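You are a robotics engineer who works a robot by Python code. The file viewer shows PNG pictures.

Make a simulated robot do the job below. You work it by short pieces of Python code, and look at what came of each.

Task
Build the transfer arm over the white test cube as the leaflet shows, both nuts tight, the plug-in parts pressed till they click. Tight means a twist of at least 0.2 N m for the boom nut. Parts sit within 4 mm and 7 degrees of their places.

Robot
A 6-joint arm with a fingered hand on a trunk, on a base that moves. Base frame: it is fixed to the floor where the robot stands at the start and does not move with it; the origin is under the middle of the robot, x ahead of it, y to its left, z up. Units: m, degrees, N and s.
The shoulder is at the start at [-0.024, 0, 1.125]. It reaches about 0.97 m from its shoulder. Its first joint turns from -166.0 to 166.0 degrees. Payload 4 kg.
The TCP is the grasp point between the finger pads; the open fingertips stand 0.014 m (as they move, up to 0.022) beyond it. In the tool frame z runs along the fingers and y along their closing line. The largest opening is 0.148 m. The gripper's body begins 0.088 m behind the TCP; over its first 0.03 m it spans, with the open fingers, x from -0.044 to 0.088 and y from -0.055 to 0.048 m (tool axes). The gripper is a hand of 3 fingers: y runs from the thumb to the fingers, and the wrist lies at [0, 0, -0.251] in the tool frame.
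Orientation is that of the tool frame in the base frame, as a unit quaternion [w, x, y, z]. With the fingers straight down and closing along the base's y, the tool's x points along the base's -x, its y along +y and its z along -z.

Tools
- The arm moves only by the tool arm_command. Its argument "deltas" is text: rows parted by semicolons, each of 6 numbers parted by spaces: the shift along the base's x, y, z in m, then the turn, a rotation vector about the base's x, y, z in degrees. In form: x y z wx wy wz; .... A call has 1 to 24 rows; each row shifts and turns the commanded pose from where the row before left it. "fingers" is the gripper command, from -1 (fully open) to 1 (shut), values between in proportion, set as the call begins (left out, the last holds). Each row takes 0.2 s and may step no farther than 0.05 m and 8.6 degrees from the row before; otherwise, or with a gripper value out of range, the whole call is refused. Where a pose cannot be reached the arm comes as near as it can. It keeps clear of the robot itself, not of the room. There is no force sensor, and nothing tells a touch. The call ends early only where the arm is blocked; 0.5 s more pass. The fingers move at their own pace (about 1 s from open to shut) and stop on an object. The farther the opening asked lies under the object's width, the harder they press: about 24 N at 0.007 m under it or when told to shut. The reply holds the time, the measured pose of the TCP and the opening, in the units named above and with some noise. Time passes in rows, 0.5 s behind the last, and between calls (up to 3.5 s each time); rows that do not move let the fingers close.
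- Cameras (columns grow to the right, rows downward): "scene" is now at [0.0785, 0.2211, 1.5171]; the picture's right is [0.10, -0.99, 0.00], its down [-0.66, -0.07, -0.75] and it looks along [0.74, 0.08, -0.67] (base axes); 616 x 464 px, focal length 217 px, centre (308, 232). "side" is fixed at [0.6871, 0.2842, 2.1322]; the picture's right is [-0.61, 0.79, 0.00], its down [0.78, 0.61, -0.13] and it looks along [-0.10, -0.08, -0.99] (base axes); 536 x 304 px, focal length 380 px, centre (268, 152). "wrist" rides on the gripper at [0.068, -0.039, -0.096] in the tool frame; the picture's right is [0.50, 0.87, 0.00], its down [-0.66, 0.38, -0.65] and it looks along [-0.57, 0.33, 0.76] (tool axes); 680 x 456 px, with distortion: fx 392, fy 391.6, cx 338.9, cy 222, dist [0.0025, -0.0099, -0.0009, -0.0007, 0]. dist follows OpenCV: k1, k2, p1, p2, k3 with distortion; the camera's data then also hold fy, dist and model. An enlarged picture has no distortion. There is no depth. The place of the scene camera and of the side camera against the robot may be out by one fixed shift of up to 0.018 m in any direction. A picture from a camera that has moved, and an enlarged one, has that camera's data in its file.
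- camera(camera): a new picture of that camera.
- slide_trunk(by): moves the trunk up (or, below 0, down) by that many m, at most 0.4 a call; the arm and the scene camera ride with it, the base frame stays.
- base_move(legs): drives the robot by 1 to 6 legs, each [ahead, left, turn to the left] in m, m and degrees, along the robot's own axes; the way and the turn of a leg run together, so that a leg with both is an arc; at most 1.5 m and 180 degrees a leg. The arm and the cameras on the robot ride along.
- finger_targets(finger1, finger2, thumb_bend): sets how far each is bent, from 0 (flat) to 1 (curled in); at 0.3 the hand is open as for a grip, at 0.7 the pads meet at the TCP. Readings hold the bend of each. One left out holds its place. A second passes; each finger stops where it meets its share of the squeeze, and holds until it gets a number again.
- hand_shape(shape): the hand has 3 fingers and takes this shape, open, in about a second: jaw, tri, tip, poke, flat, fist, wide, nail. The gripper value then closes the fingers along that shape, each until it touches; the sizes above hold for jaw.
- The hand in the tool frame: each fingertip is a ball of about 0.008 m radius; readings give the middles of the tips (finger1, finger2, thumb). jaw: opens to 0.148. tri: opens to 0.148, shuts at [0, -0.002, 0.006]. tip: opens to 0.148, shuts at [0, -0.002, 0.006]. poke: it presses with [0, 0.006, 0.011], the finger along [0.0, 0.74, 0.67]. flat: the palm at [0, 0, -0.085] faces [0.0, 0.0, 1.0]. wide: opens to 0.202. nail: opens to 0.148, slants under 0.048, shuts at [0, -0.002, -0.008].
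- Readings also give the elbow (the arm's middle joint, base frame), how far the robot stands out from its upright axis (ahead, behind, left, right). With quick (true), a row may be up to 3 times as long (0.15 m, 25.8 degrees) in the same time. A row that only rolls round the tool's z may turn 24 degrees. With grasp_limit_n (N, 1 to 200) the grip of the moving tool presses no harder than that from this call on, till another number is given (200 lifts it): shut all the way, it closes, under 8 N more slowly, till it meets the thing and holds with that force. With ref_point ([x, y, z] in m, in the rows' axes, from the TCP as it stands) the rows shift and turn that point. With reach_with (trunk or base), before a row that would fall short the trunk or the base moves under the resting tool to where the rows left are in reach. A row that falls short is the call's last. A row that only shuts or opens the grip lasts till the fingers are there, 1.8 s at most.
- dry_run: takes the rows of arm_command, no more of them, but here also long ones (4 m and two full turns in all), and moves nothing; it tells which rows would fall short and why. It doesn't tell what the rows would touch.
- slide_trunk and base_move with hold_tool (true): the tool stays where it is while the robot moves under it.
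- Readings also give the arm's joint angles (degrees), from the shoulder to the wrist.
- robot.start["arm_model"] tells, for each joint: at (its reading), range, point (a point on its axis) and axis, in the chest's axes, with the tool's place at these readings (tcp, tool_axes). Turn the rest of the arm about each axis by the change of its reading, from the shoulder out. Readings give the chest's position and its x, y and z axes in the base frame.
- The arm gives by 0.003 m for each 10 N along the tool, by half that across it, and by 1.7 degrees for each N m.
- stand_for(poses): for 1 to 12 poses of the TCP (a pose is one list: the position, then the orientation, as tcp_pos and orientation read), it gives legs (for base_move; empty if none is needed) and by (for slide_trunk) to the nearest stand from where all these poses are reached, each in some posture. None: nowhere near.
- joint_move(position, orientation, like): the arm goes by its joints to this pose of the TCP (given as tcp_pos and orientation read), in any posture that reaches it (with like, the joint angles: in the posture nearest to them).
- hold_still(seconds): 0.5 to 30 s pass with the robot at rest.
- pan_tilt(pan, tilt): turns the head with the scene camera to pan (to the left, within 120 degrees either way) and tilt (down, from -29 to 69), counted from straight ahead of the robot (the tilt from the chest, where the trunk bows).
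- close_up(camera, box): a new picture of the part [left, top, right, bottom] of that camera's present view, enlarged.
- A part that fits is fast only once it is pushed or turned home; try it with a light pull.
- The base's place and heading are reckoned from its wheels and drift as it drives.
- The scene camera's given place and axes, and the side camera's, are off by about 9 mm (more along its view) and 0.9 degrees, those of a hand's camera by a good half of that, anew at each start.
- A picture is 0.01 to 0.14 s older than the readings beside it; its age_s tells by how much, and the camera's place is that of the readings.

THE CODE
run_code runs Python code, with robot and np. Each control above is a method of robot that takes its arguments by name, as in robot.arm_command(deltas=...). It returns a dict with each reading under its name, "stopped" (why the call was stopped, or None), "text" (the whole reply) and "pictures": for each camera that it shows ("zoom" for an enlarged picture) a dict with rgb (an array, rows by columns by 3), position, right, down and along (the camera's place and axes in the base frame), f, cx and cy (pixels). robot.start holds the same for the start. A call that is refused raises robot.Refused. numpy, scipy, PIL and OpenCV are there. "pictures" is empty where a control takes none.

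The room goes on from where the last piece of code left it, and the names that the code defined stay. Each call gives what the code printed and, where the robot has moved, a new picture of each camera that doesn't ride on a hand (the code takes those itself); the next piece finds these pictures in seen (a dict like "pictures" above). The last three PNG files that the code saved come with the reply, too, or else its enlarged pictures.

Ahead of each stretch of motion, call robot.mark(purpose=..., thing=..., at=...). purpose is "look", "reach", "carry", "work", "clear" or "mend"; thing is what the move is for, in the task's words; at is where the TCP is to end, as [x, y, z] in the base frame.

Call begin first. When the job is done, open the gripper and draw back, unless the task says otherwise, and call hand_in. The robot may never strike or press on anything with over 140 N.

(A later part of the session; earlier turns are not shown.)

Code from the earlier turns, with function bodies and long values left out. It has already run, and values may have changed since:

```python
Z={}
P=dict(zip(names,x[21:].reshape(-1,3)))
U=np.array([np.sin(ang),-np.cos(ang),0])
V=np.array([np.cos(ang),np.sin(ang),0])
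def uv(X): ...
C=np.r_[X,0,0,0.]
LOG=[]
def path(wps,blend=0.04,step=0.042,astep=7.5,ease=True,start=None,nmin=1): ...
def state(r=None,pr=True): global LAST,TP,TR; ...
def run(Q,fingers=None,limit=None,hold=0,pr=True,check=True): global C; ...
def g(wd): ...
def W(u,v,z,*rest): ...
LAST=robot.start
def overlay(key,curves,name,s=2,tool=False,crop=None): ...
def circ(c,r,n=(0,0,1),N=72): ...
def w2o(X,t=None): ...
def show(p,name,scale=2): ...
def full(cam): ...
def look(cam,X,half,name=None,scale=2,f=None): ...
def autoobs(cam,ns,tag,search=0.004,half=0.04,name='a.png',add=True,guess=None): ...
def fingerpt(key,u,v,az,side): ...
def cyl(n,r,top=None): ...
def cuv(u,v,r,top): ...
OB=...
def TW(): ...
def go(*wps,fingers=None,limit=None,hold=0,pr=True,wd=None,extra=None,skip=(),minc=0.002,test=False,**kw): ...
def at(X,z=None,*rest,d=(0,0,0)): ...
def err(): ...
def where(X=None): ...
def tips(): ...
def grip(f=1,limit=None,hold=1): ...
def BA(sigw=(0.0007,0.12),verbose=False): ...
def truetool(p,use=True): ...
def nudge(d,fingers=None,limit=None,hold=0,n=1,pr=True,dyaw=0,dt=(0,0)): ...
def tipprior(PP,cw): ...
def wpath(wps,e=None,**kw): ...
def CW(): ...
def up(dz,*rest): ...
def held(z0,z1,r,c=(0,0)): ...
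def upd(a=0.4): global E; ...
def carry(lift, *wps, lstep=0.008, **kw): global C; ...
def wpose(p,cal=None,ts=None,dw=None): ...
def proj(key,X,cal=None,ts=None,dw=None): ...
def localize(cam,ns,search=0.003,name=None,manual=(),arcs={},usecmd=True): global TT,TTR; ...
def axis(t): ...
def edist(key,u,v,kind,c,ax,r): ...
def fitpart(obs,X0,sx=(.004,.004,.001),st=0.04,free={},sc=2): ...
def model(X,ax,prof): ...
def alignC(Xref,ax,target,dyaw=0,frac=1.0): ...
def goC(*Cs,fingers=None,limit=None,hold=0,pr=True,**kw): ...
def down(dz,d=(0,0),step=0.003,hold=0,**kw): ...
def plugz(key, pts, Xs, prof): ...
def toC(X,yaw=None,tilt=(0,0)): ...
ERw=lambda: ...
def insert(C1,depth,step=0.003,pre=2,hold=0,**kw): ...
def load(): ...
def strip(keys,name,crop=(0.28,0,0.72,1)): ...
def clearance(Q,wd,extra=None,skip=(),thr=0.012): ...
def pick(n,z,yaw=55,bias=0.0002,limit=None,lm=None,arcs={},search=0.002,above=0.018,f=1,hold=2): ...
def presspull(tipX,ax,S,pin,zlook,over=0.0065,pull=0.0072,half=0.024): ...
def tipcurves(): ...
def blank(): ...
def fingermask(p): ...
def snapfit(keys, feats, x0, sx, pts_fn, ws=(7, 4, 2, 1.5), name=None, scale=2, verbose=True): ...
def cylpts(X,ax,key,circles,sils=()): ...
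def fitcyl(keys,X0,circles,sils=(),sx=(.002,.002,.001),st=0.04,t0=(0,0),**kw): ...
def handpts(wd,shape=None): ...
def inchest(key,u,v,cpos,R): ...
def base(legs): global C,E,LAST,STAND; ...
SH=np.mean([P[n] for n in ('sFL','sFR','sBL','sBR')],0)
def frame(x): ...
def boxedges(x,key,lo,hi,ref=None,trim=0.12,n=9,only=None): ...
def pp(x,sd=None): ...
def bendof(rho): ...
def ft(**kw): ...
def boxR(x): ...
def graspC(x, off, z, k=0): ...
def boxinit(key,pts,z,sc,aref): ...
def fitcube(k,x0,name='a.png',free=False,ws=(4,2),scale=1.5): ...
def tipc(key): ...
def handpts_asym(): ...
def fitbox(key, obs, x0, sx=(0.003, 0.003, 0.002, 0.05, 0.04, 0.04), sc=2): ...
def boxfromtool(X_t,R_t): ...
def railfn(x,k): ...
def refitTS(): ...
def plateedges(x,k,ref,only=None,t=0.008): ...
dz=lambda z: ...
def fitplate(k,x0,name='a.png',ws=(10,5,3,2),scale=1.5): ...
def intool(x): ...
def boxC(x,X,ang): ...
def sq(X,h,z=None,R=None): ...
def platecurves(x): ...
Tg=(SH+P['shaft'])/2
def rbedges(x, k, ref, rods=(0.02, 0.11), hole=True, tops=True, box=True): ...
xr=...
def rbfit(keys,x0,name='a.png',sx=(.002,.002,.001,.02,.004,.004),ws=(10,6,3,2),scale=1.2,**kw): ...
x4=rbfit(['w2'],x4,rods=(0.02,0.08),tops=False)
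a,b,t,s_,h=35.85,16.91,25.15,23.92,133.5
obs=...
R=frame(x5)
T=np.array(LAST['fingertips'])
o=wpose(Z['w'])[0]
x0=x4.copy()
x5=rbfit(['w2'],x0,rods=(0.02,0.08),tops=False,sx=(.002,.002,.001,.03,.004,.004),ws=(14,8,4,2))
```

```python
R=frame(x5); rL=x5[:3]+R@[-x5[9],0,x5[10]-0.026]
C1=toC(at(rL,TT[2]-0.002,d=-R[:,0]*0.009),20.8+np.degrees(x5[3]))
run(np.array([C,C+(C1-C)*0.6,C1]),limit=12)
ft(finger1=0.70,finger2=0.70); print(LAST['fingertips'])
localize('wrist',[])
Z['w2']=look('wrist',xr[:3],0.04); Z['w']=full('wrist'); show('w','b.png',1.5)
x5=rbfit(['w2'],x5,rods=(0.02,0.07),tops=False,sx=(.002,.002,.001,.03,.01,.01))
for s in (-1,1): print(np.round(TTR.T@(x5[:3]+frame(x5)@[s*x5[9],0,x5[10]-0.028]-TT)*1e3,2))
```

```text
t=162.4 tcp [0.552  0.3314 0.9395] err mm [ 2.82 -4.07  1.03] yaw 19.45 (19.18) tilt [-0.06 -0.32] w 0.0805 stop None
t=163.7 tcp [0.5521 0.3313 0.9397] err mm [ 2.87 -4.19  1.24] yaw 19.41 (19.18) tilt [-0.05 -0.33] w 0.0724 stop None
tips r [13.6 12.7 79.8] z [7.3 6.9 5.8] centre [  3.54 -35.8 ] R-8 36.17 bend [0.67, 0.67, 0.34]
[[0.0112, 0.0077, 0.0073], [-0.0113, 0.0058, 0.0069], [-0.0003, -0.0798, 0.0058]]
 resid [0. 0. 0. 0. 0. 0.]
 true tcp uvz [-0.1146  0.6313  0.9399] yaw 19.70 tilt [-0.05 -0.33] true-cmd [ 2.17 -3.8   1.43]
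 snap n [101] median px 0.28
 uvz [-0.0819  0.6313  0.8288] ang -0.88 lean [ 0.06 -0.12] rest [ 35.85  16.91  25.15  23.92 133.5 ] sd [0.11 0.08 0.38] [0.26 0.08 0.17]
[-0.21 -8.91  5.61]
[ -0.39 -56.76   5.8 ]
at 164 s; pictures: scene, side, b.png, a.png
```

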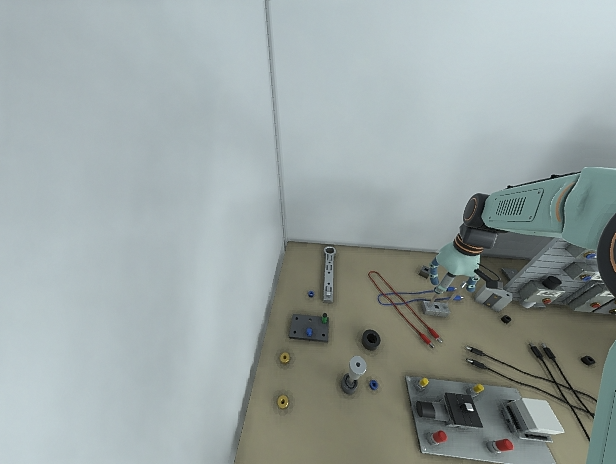

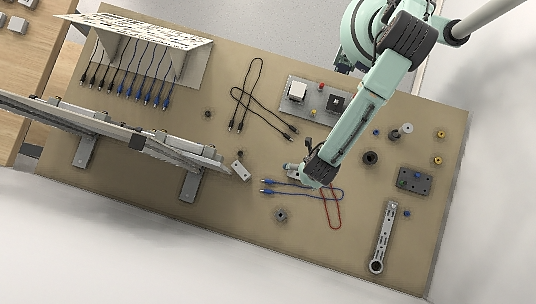

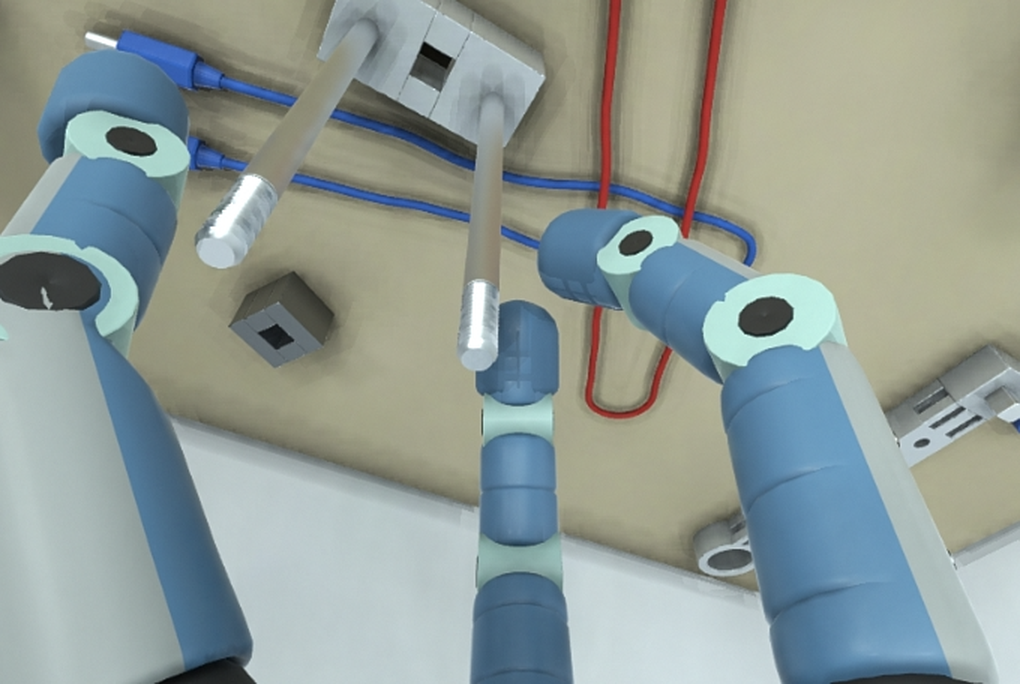

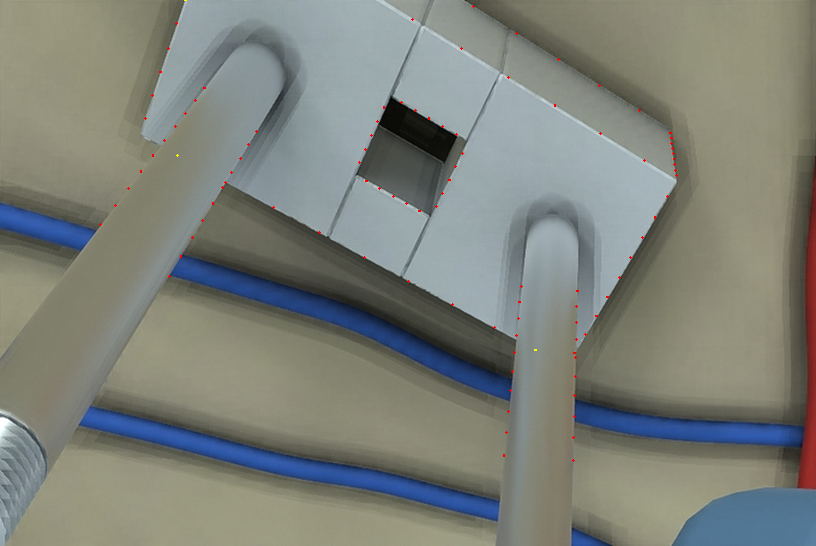

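```python
r=robot.hold_still(seconds=0.8); state(r); tips(); print(LAST['fingertips'])
Z['w']=full('wrist'); show('w','b.png',1.5)
```

```text
t=164.5 tcp [0.5521 0.3314 0.9397] err mm [ 2.87 -4.09  1.25] yaw 19.41 (19.18) tilt [-0.05 -0.33] w 0.07 stop None
tips r [ 8.9  8.3 79.8] z [6.1 5.9 5.8] centre [  0.84 -37.6 ] R-8 34.21 bend [0.69, 0.7, 0.34]
[[0.008, 0.004, 0.0061], [-0.0074, 0.0038, 0.0059], [-0.0003, -0.0798, 0.0058]]
at 164 s; pictures: scene, side, b.png
```

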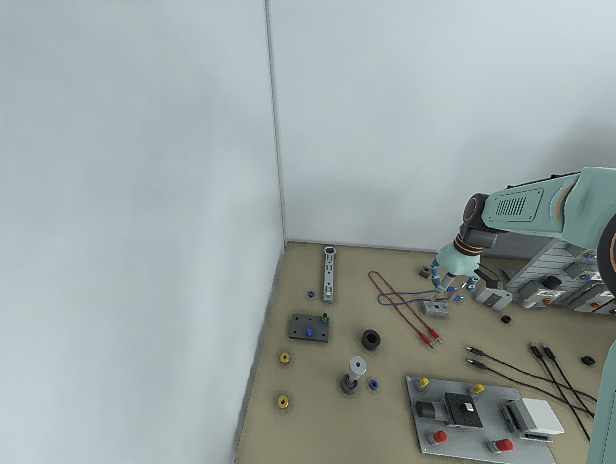

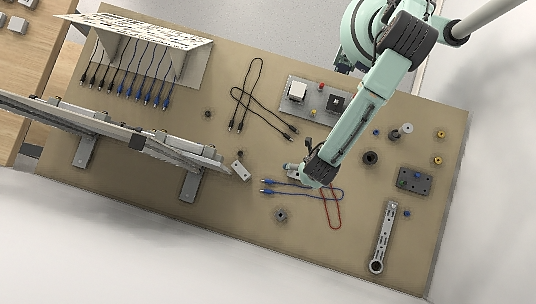

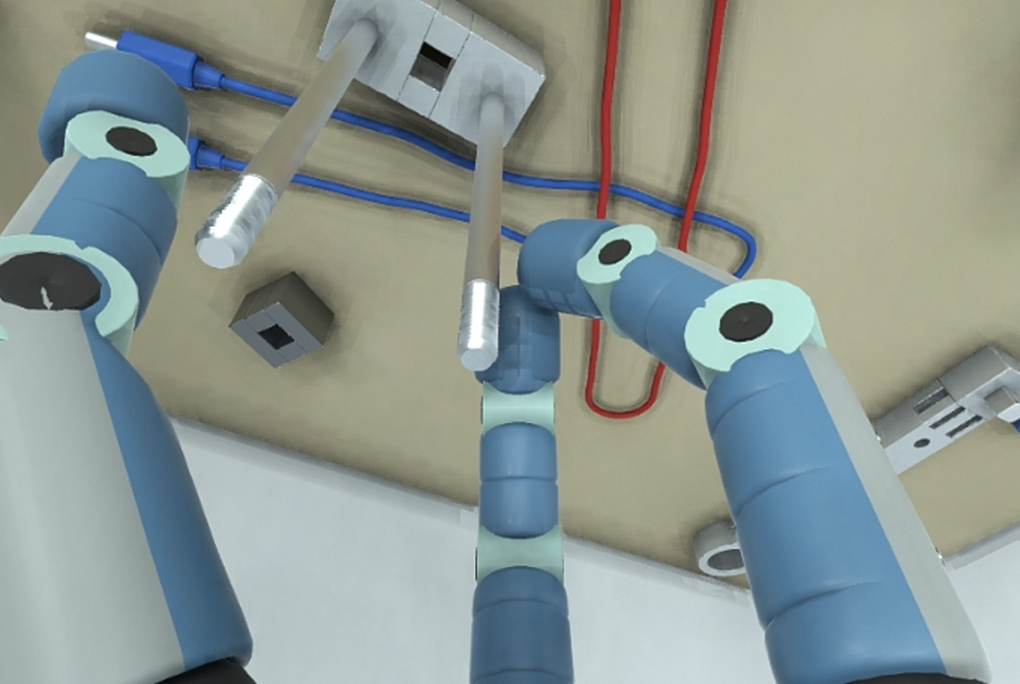

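```python
ft(finger1=0.72,finger2=0.72,thumb_bend=bendof(0.061)); print(LAST['fingertips'])
localize('wrist',[])
Z['w2']=look('wrist',xr[:3],0.04); Z['w']=full('wrist'); show('w','b.png',1.5)
x6=rbfit(['w2'],x5,rods=(0.02,0.07),tops=False,sx=(.003,.003,.002,.03,.06,.03),ws=(20,12,6,3,2))
for s in (-1,1): print(np.round(TTR.T@(x6[:3]+frame(x6)@[s*x5[9],0,x5[10]-0.028]-TT)*1e3,2))
```

```text
t=165.7 tcp [0.5521 0.3314 0.9396] err mm [ 2.95 -4.04  1.12] yaw 19.39 (19.18) tilt [ 0.05 -0.3 ] w 0.0521 stop None
tips r [ 6.7  6.4 63.2] z [3.7 4.4 5.2] centre [  3.72 -29.33] R-8 26.05 bend [0.71, 0.71, 0.44]
[[0.0048, 0.0047, 0.0037], [-0.0053, 0.0035, 0.0044], [0.0002, -0.0632, 0.0052]]
 resid [0. 0. 0. 0. 0. 0.]
 true tcp uvz [-0.1146  0.6314  0.9399] yaw 19.68 tilt [ 0.05 -0.3 ] true-cmd [ 2.22 -3.73  1.37]
 snap n [98] median px 0.27
 uvz [-0.0827  0.6314  0.8299] ang -0.69 lean [-1.75 -0.15] rest [ 35.85  16.91  25.15  23.92 133.5 ] sd [0.13 0.08 0.4 ] [0.28 0.09 0.18]
[-0.09 -4.77  5.24]
[ -0.46 -52.59   3.83]
at 166 s; pictures: scene, side, b.png, a.png
```

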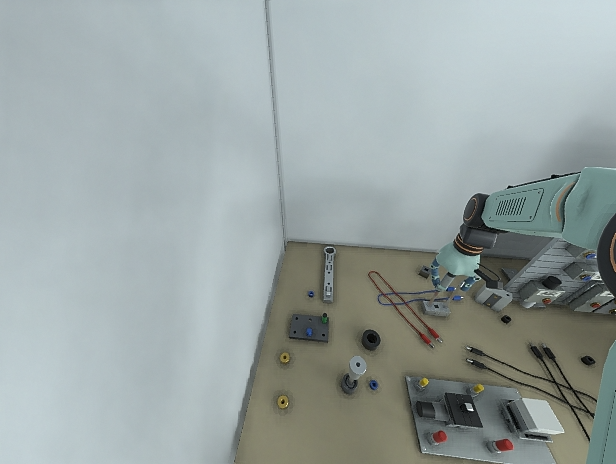

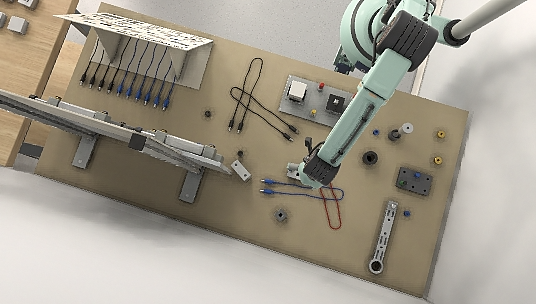

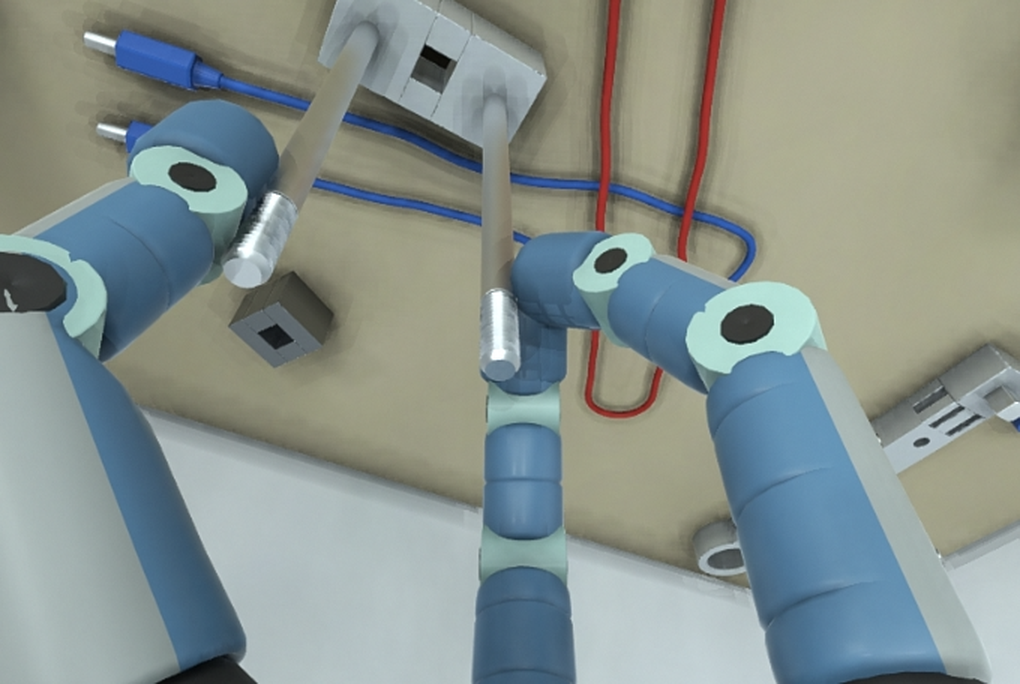

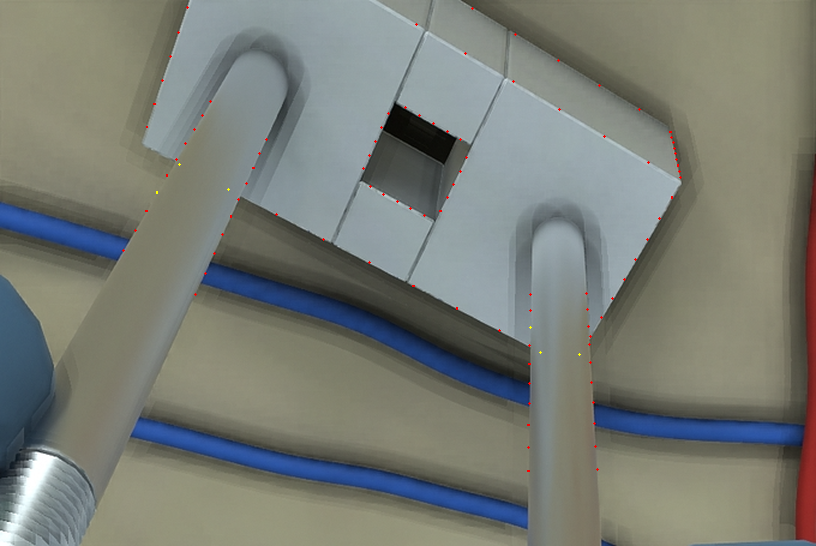

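```python
Xt,Rt=intool(x6)
robot.mark(purpose='carry',thing='rod block',at=[float(a) for a in w2o(at(SH,1.005,d=-U*0.029))])
run(np.array([dz(-a) for a in [0,0.002,0.006,0.013,0.02]])); tips()
localize('wrist',[])
x0=np.r_[boxfromtool(Xt,Rt),x6[6:]]
Z['w2']=look('wrist',x0[:3],0.04); Z['w']=full('wrist'); show('w','b.png',1.5)
x6=rbfit(['w2'],x0,rods=(0.02,0.07),tops=False,sx=(.003,.003,.002,.03,.06,.03),ws=(20,12,6,3,2)); Xt,Rt=intool(x6)
for s in (-1,1): print(np.round(TTR.T@(x6[:3]+frame(x6)@[s*x5[9],0,x5[10]-0.028]-TT)*1e3,2))
```

```text
in tool [ -0.06 -31.79 109.99] normal [-0.12  1.69] ang -90.43
t=166.9 tcp [0.5528 0.3327 0.9597] err mm [ 3.57 -2.79  1.19] yaw 19.33 (19.18) tilt [-0.01 -0.33] w 0.052 stop None
tips r [ 5.6  5.2 65.4] z [4.3 3.3 6.9] centre [ -1.59 -30.93] R-8 26.51 bend [0.71, 0.72, 0.44]
 resid [ 0. -0. -0.  0.  0.  0.]
 true tcp uvz [-0.1151  0.6323  0.9597] yaw 19.61 tilt [-0.01 -0.33] true-cmd [ 2.94 -2.97  1.16]
 snap n [96] median px 0.26
 uvz [-0.0817  0.6317  0.8477] ang 0.51 lean [-1.81  0.07] rest [ 35.85  16.91  25.15  23.92 133.5 ] sd [0.12 0.08 0.41] [0.28 0.08 0.19]
in tool [  0.54 -33.16 112.  ] normal [-0.34  1.69] ang -91.71
[ 0.63 -6.15  7.24]
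[ -0.8  -53.95   5.84]
at 167 s; pictures: scene, side, b.png, a.png
```

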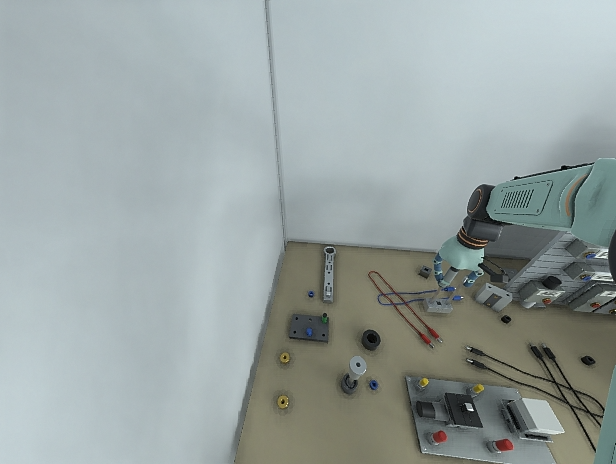

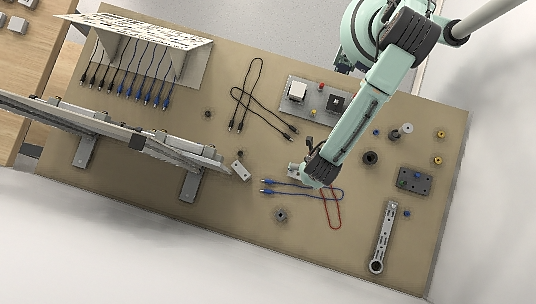

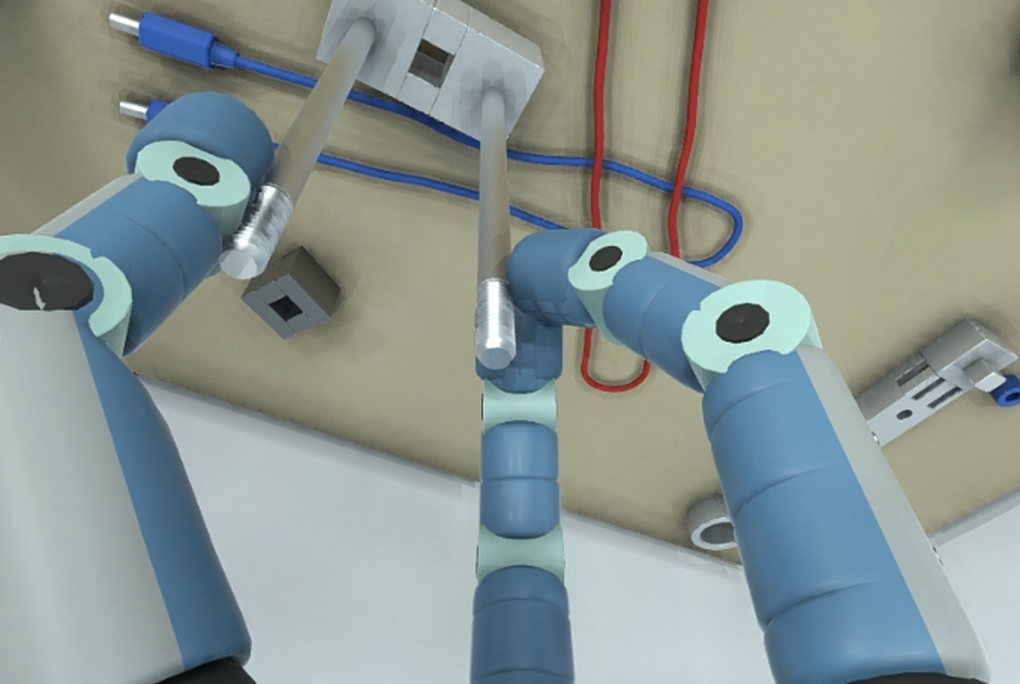

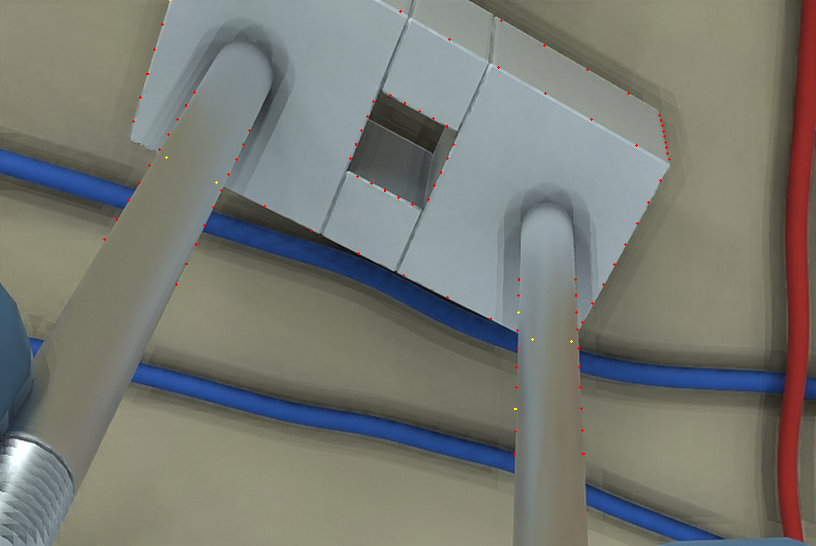

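```python
ft(thumb_bend=bendof(0.055)); print(LAST['fingertips'])
localize('wrist',[])
x0=np.r_[boxfromtool(Xt,Rt),x6[6:]]
Z['w2']=look('wrist',x0[:3],0.04); Z['w']=full('wrist'); show('w','b.png',1.5)
x6=rbfit(['w2'],x0,rods=(0.02,0.07),tops=False,sx=(.003,.003,.002,.03,.06,.03),ws=(20,12,6,3,2)); Xt,Rt=intool(x6)
for s in (-1,1): print(np.round(TTR.T@(x6[:3]+frame(x6)@[s*x5[9],0,x5[10]-0.028]-TT)*1e3,2))
```

```text
t=168.2 tcp [0.5528 0.3327 0.9595] err mm [ 3.6  -2.79  0.96] yaw 19.33 (19.18) tilt [-0.01 -0.29] w 0.0501 stop None
tips r [ 7.9  6.9 61.1] z [4.5 4.1 5.8] centre [  0.34 -28.23] R-8 24.87 bend [0.71, 0.71, 0.43]
[[0.0068, 0.004, 0.0045], [-0.0056, 0.0041, 0.0041], [-0.0002, -0.0611, 0.0058]]
 resid [ 0. -0. -0.  0.  0.  0.]
 true tcp uvz [-0.1151  0.6324  0.9595] yaw 19.61 tilt [-0.01 -0.29] true-cmd [ 2.95 -2.97  1.  ]
 snap n [98] median px 0.25
 uvz [-0.0827  0.6318  0.8472] ang 1.77 lean [-2.46  0.34] rest [ 35.85  16.91  25.15  23.92 133.5 ] sd [0.11 0.07 0.36] [0.27 0.08 0.18]
in tool [  0.45 -32.22 112.33] normal [-0.56  2.36] ang -92.99
[ 0.67 -4.01  7.89]
[ -1.82 -51.75   5.95]
at 168 s; pictures: scene, side, b.png, a.png
```

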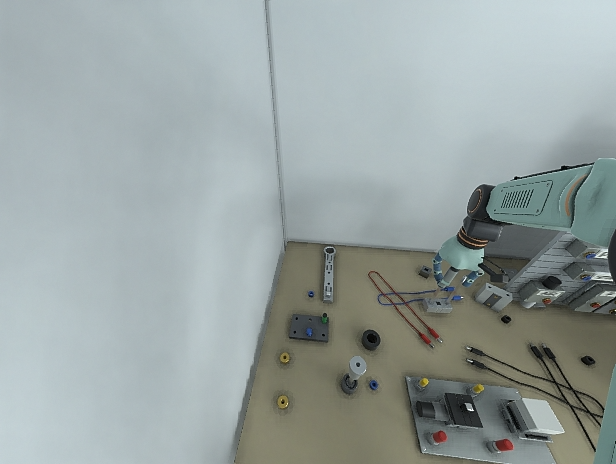

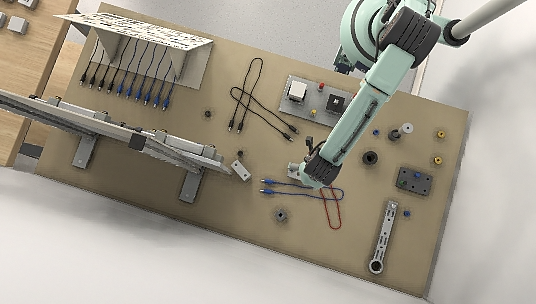

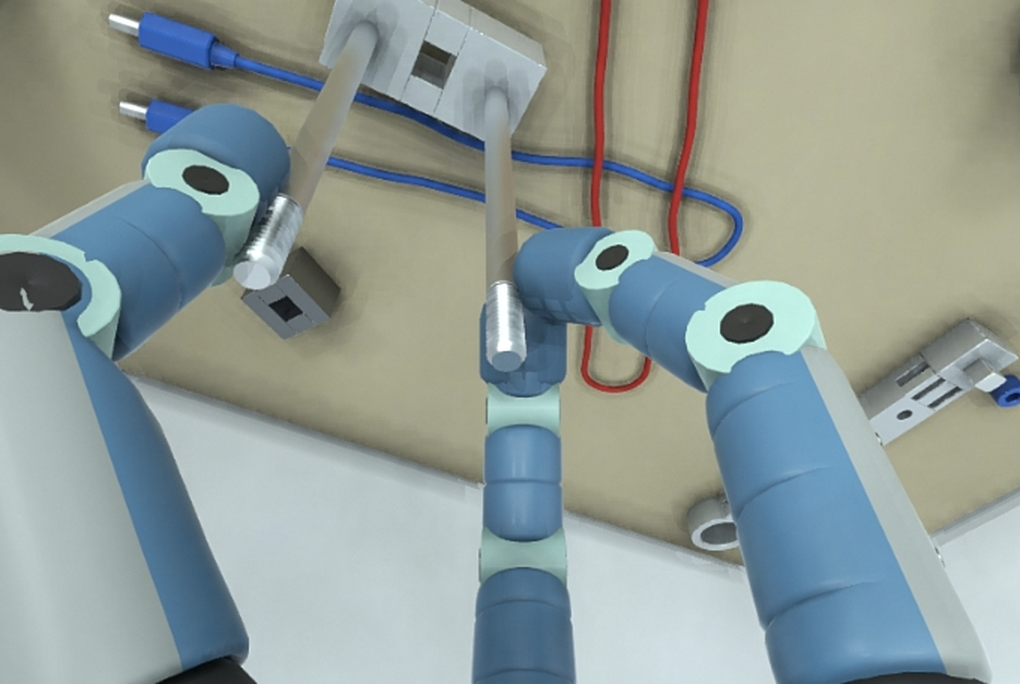

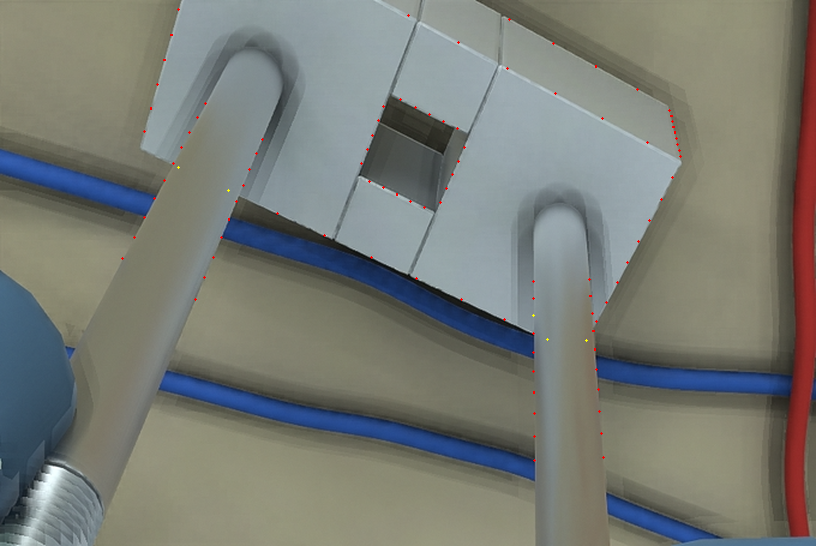

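```python
Ch=boxC(x6,at(Tg,0.8914+0.02515+0.007),0); print(Ch)
Cm=C+(Ch-C)*0.45; Cm[2]=Ch[2]-0.01
run(path([Cm],step=0.035)); tips()
localize('wrist',[])
x0=np.r_[boxfromtool(Xt,Rt),x6[6:]]
Z['w2']=look('wrist',x0[:3],0.04); Z['w']=full('wrist'); show('w','b.png',1.5)
x6=rbfit(['w2'],x0,rods=(0.02,0.07),tops=False,sx=(.003,.003,.002,.03,.06,.03),ws=(20,12,6,3,2)); Xt,Rt=intool(x6)
for s in (-1,1): print(np.round(TTR.T@(x6[:3]+frame(x6)@[s*x5[9],0,x5[10]-0.028]-TT)*1e3,2))
```

```text
[ 0.2815  0.2831  1.0361 17.4031  2.1847  0.2395]
t=169.8 tcp [0.43   0.3089 1.03  ] err mm [ 1.31 -2.94  3.89] yaw 18.33 (18.38) tilt [ 0.99 -0.18] w 0.0445 stop None
tips r [ 5.9  5.6 56.4] z [4.5 1.4 5.9] centre [ 16.73 -28.46] R-8 24.78 bend [0.71, 0.74, 0.45]
 resid [0. 0. 0. 0. 0. 0.]
 true tcp uvz [-0.136   0.5104  1.029 ] yaw 18.61 tilt [ 0.99 -0.18] true-cmd [ 1.91 -2.56  2.93]
 snap n [39] median px 0.45
 uvz [-0.1048  0.516   0.9018] ang 2.90 lean [-6.01  2.85] rest [ 35.85  16.91  25.15  23.92 133.5 ] sd [0.46 0.3  1.57] [0.79 0.28 0.44]
in tool [ -5.62 -32.92 126.76] normal [-3.09  6.96] ang -95.47
[-9.04  3.55 24.97]
[-13.57 -43.76  19.42]
at 170 s; pictures: scene, side, b.png, a.png
```

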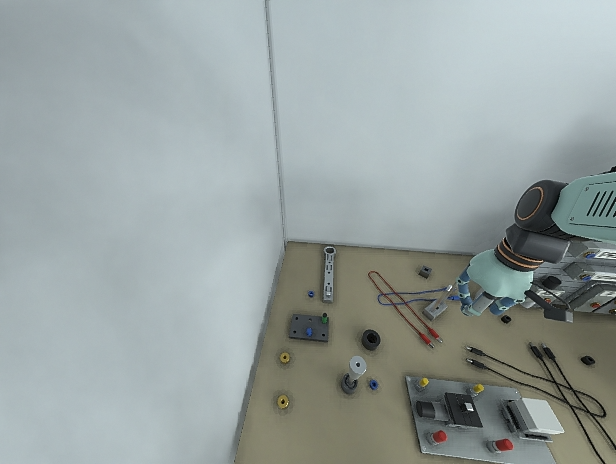

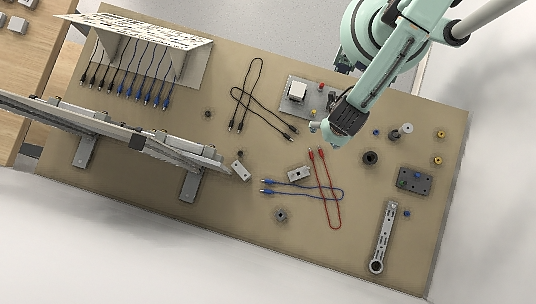

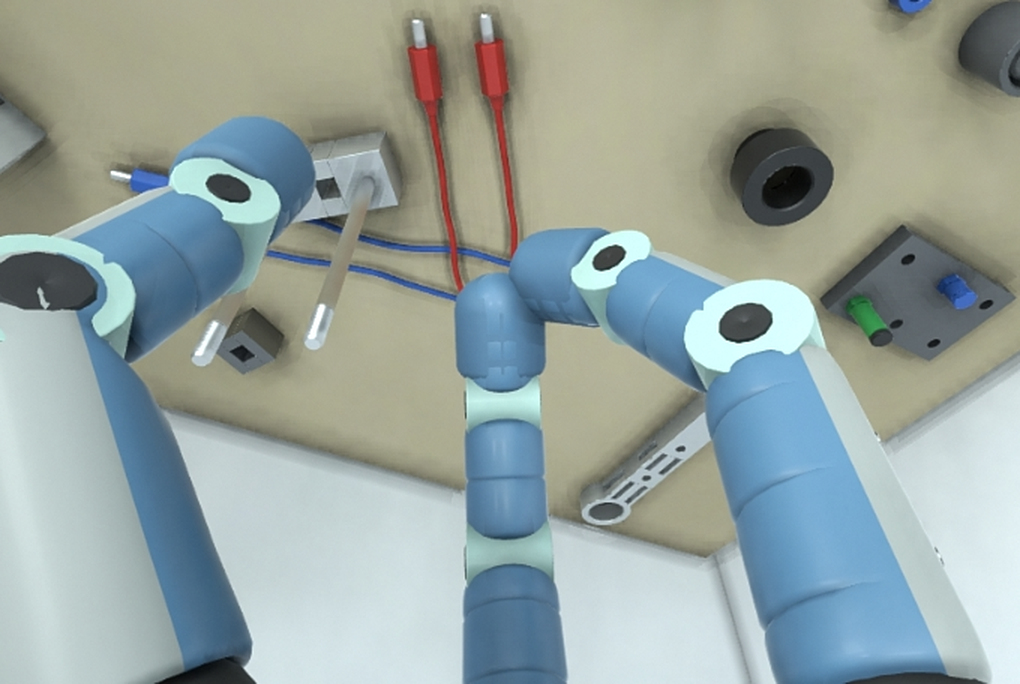

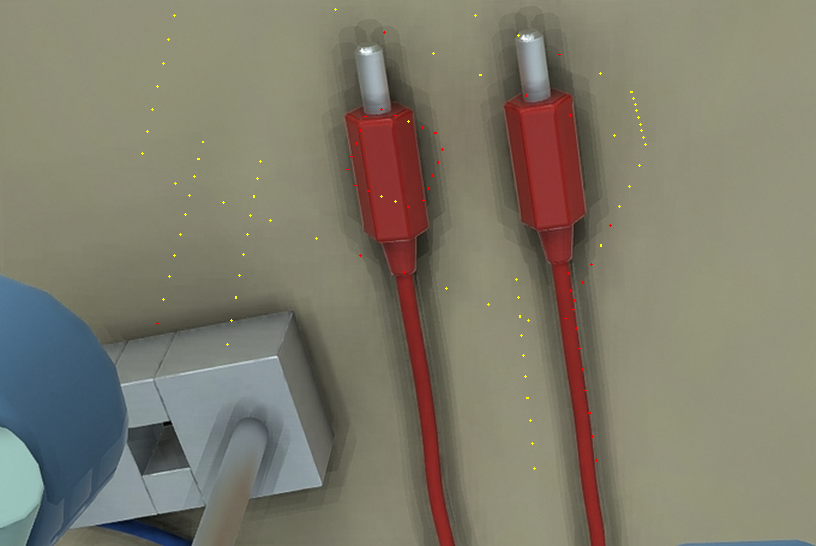

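```python
Z['srb2']=look('scene',at(P['rblock'],0.87),0.09,'a.png',2)
Z['drb2']=look('side',at(P['rblock'],0.87),0.08,'b.png',2)
```

```text
at 170 s; pictures: a.png, b.png
```

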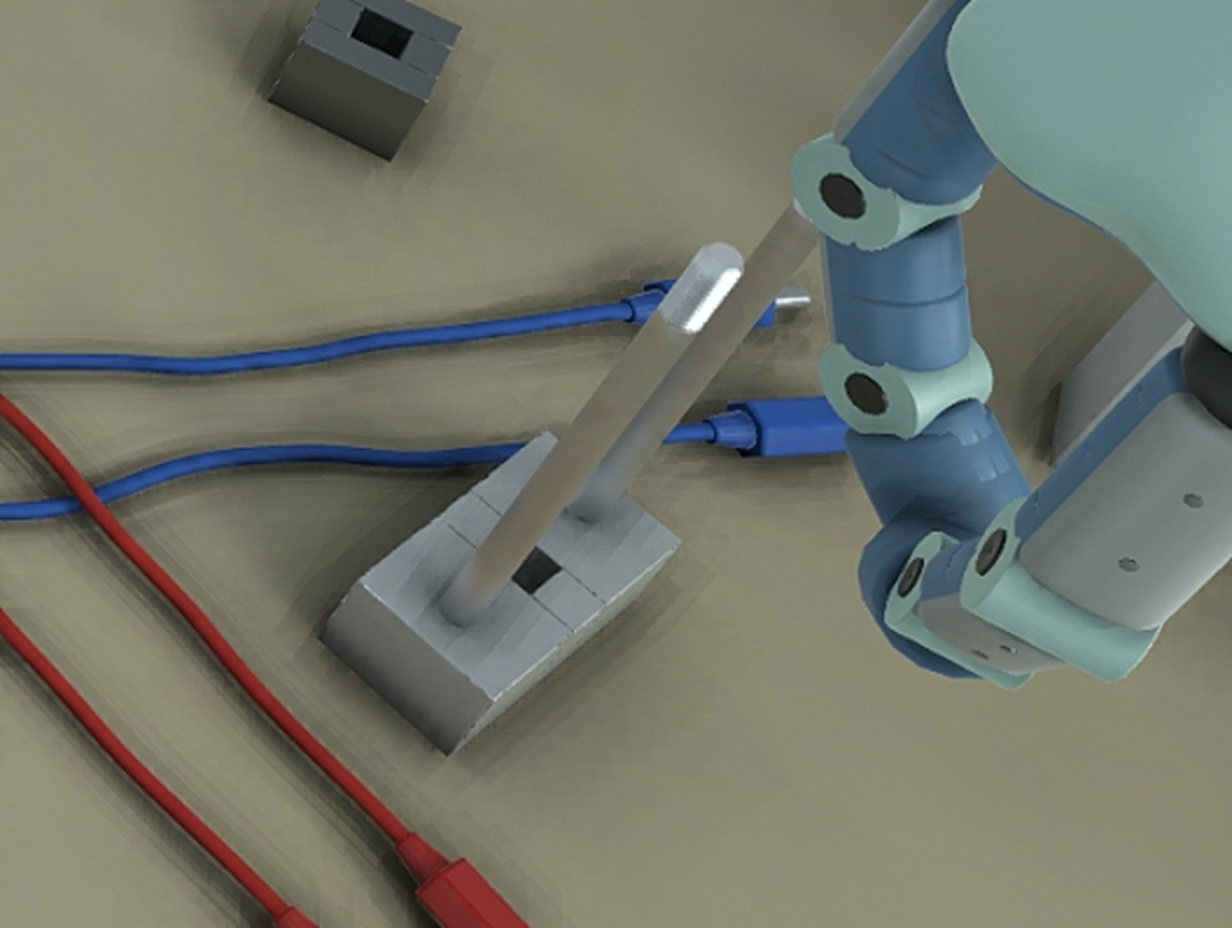

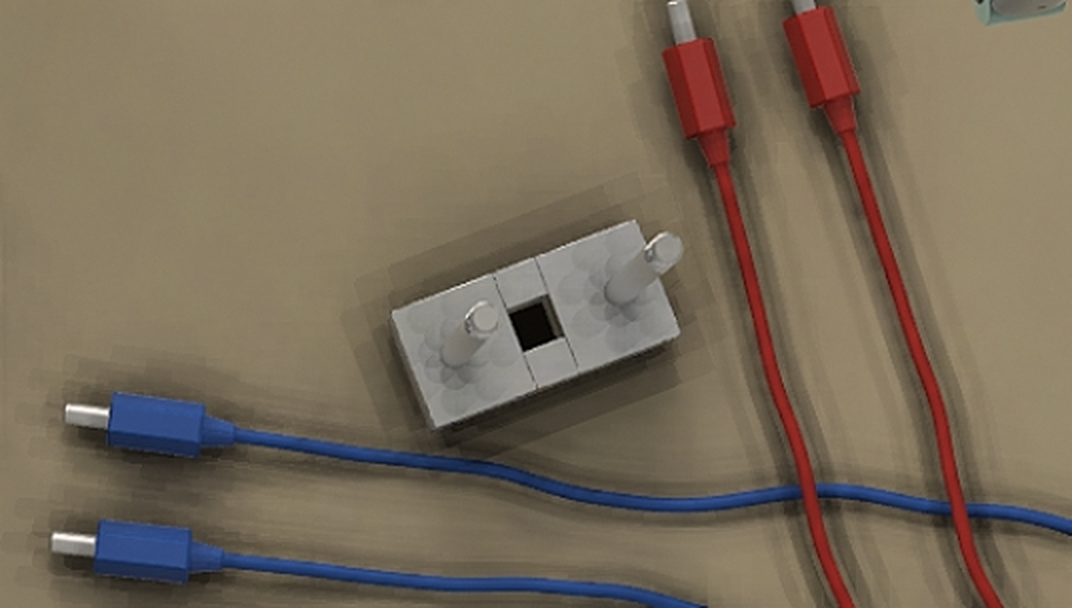

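```python
x0=np.r_[boxinit('drb2',[(392,312),(634,221),(680,334),(436,429)],0.8283,2,np.radians(37)),xr[6:]]
x7,sd=snapfit(['srb2','drb2'],None,x0,[.002,.002,.0003,.03,1e-4,1e-4]+[1e-5]*5,lambda x,k:rbedges(x,k,x0,tops=False),ws=(8,5,3),name='c.png',scale=1.); pp(x7,sd)
R=frame(x7); rA=x7[:3]+R@[-x7[9],0,x7[10]]; rB=x7[:3]+R@[x7[9],0,x7[10]]; print(uv(rA),uv(rB))
OB['rods']=[(rA[:2].copy(),0.004,rA[2]),(rB[:2].copy(),0.004,rB[2])]
yawp=20.8+np.degrees(x7[3])
robot.mark(purpose='mend',thing='rod block',at=[float(a) for a in w2o(at(rB,rB[2]-0.016))])
go(at(rB,1.0,yawp-4,d=-V*0.02),at(rB,0.980,yawp),fingers=g(0.03),limit=200); upd(); tips()
localize('wrist',[])
Z['w1']=look('wrist',(rA+rB)/2,0.028); Z['w2']=look('wrist',x7[:3],0.04)
x8=rbfit(['w1','w2'],x7,rods=(0.03,0.112))
for s in (-1,1): print(np.round(TTR.T@(x8[:3]+frame(x8)@[s*x8[9],0,x8[10]]-TT)*1e3,2))
```

```text
init [-0.0832  0.6291  0.8283] 38.27819336637731 [70.6, 33.1, 71.3, 33.9]
 snap n [129, 137] median px 0.37
 uvz [-0.0833  0.6287  0.8285] ang 38.24 lean [ 0. -0.] rest [ 35.85  16.91  25.15  23.92 133.5 ] sd [0.08 0.05 0.16] [0.09 0.01 0.01]
[-0.1021  0.6139  0.962 ] [-0.0645  0.6436  0.962 ]
7 rows; near: {}
t=171.7 tcp [0.5805 0.2887 0.9795] err mm [ 2.32 -3.11  1.23] yaw 58.81 (58.56) tilt [0.06 0.38] w 0.0291 stop None
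E [ 2.24 -3.03  1.34] [0.22 0.08 0.18] last [ 2.39 -3.44  0.7 ]
tips r [22.5 23.6 22.7] z [5.9 5.3 5.9] centre [-0.63  0.25] R-8 14.95 bend [0.62, 0.62, 0.63]
 resid [0. 0. 0. 0. 0. 0.]
 true tcp uvz [-0.0639  0.6436  0.9792] yaw 59.09 tilt [0.05 0.38] true-cmd [ 2.33 -3.26  0.97]
 snap n [48, 115] median px 0.30
 uvz [-0.0831  0.6283  0.8279] ang 38.12 lean [ 0.21 -0.06] rest [ 35.85  16.91  25.15  23.92 133.5 ] sd [0.04 0.11 0.3 ] [0.12 0.07 0.05]
[ 0.39 48.07 18.1 ]
[ 0.54  0.23 17.9 ]
at 172 s; pictures: scene, side, c.png, a.png
```

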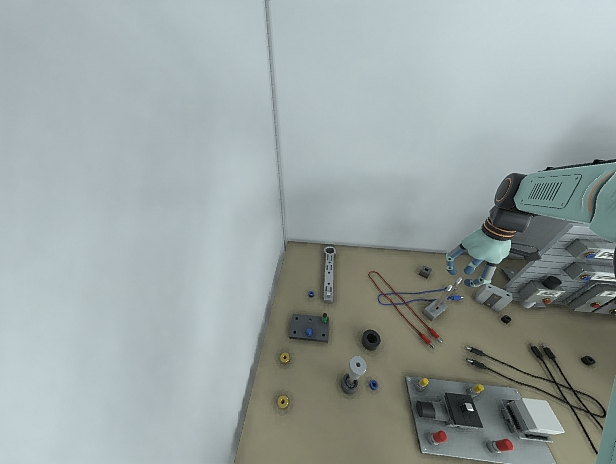

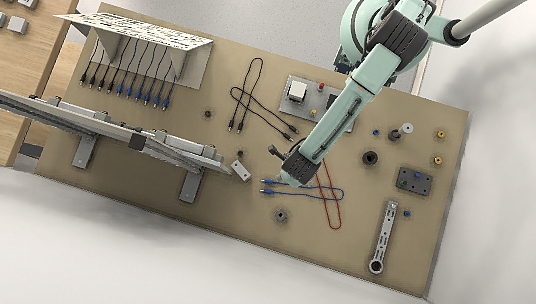

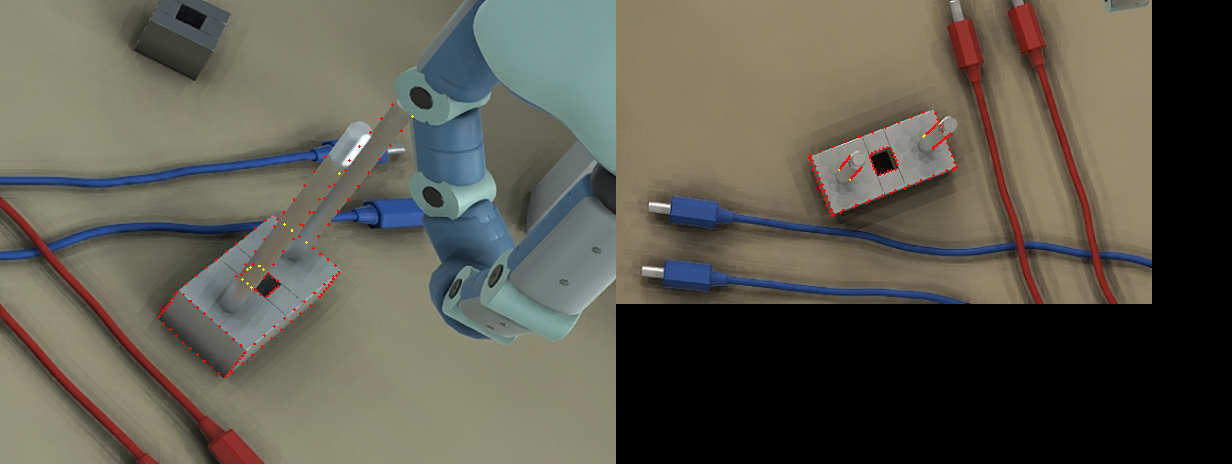

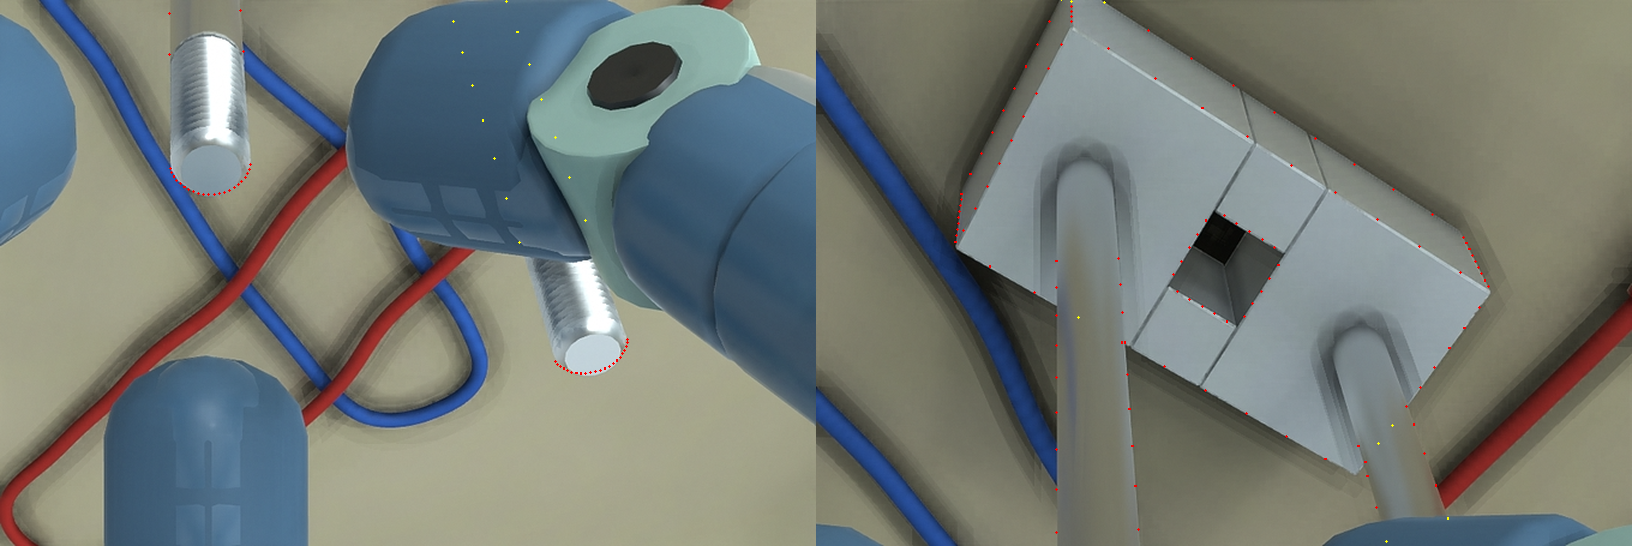

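```python
R=frame(x8); rB=x8[:3]+R@[x8[9],0,x8[10]-0.02]
C1=toC(at(rB,rB[2]),20.8+np.degrees(x8[3]))
run(np.array([C,C+(C1-C)*0.3,C+(C1-C)*0.75,C1]))
grip(1,hold=2); print(LAST['fingertips'])
localize('wrist',[])
Z['w2']=look('wrist',x8[:3],0.04); Z['w']=full('wrist'); show('w','b.png',1.5)
x6=rbfit(['w2'],x8,rods=(0.02,0.07),tops=False,sx=(.003,.003,.002,.03,.06,.03),ws=(20,12,6,3,2)); Xt,Rt=intool(x6)
for s in (-1,1): print(np.round(TTR.T@(x6[:3]+frame(x6)@[s*x5[9],0,x5[10]-0.026]-TT)*1e3,2))
```

```text
t=172.7 tcp [0.5794 0.2893 0.9424] err mm [ 1.79 -2.24  2.08] yaw 58.70 (58.39) tilt [ 0.37 -0.29] w 0.0294 stop None
t=174.5 tcp [0.5795 0.2895 0.9419] err mm [ 1.9  -2.07  1.56] yaw 58.70 (58.39) tilt [ 0.35 -0.3 ] w 0.0041 stop None
tips r [7.9 9.8 7.7] z [5.  5.  4.9] centre [-1.2   0.71] R-8 0.43 bend [0.7, 0.69, 0.69]
[[0.006, 0.0051, 0.005], [-0.0076, 0.0062, 0.005], [-0.0005, -0.0077, 0.0049]]
 resid [0. 0. 0. 0. 0. 0.]
 true tcp uvz [-0.0645  0.643   0.9415] yaw 58.98 tilt [ 0.35 -0.29] true-cmd [ 2.24 -2.67  1.12]
 snap n [126] median px 0.26
 uvz [-0.0836  0.6293  0.8292] ang 39.04 lean [-0.27 -0.51] rest [ 35.85  16.91  25.15  23.92 133.5 ] sd [0.04 0.12 0.33] [0.12 0.22 0.1 ]
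in tool [ -0.14  23.59 112.26] normal [-0.22  0.46] ang -90.86
[-0.19 48.36  4.95]
[-0.91  0.52  4.57]
at 175 s; pictures: scene, side, b.png, a.png
```

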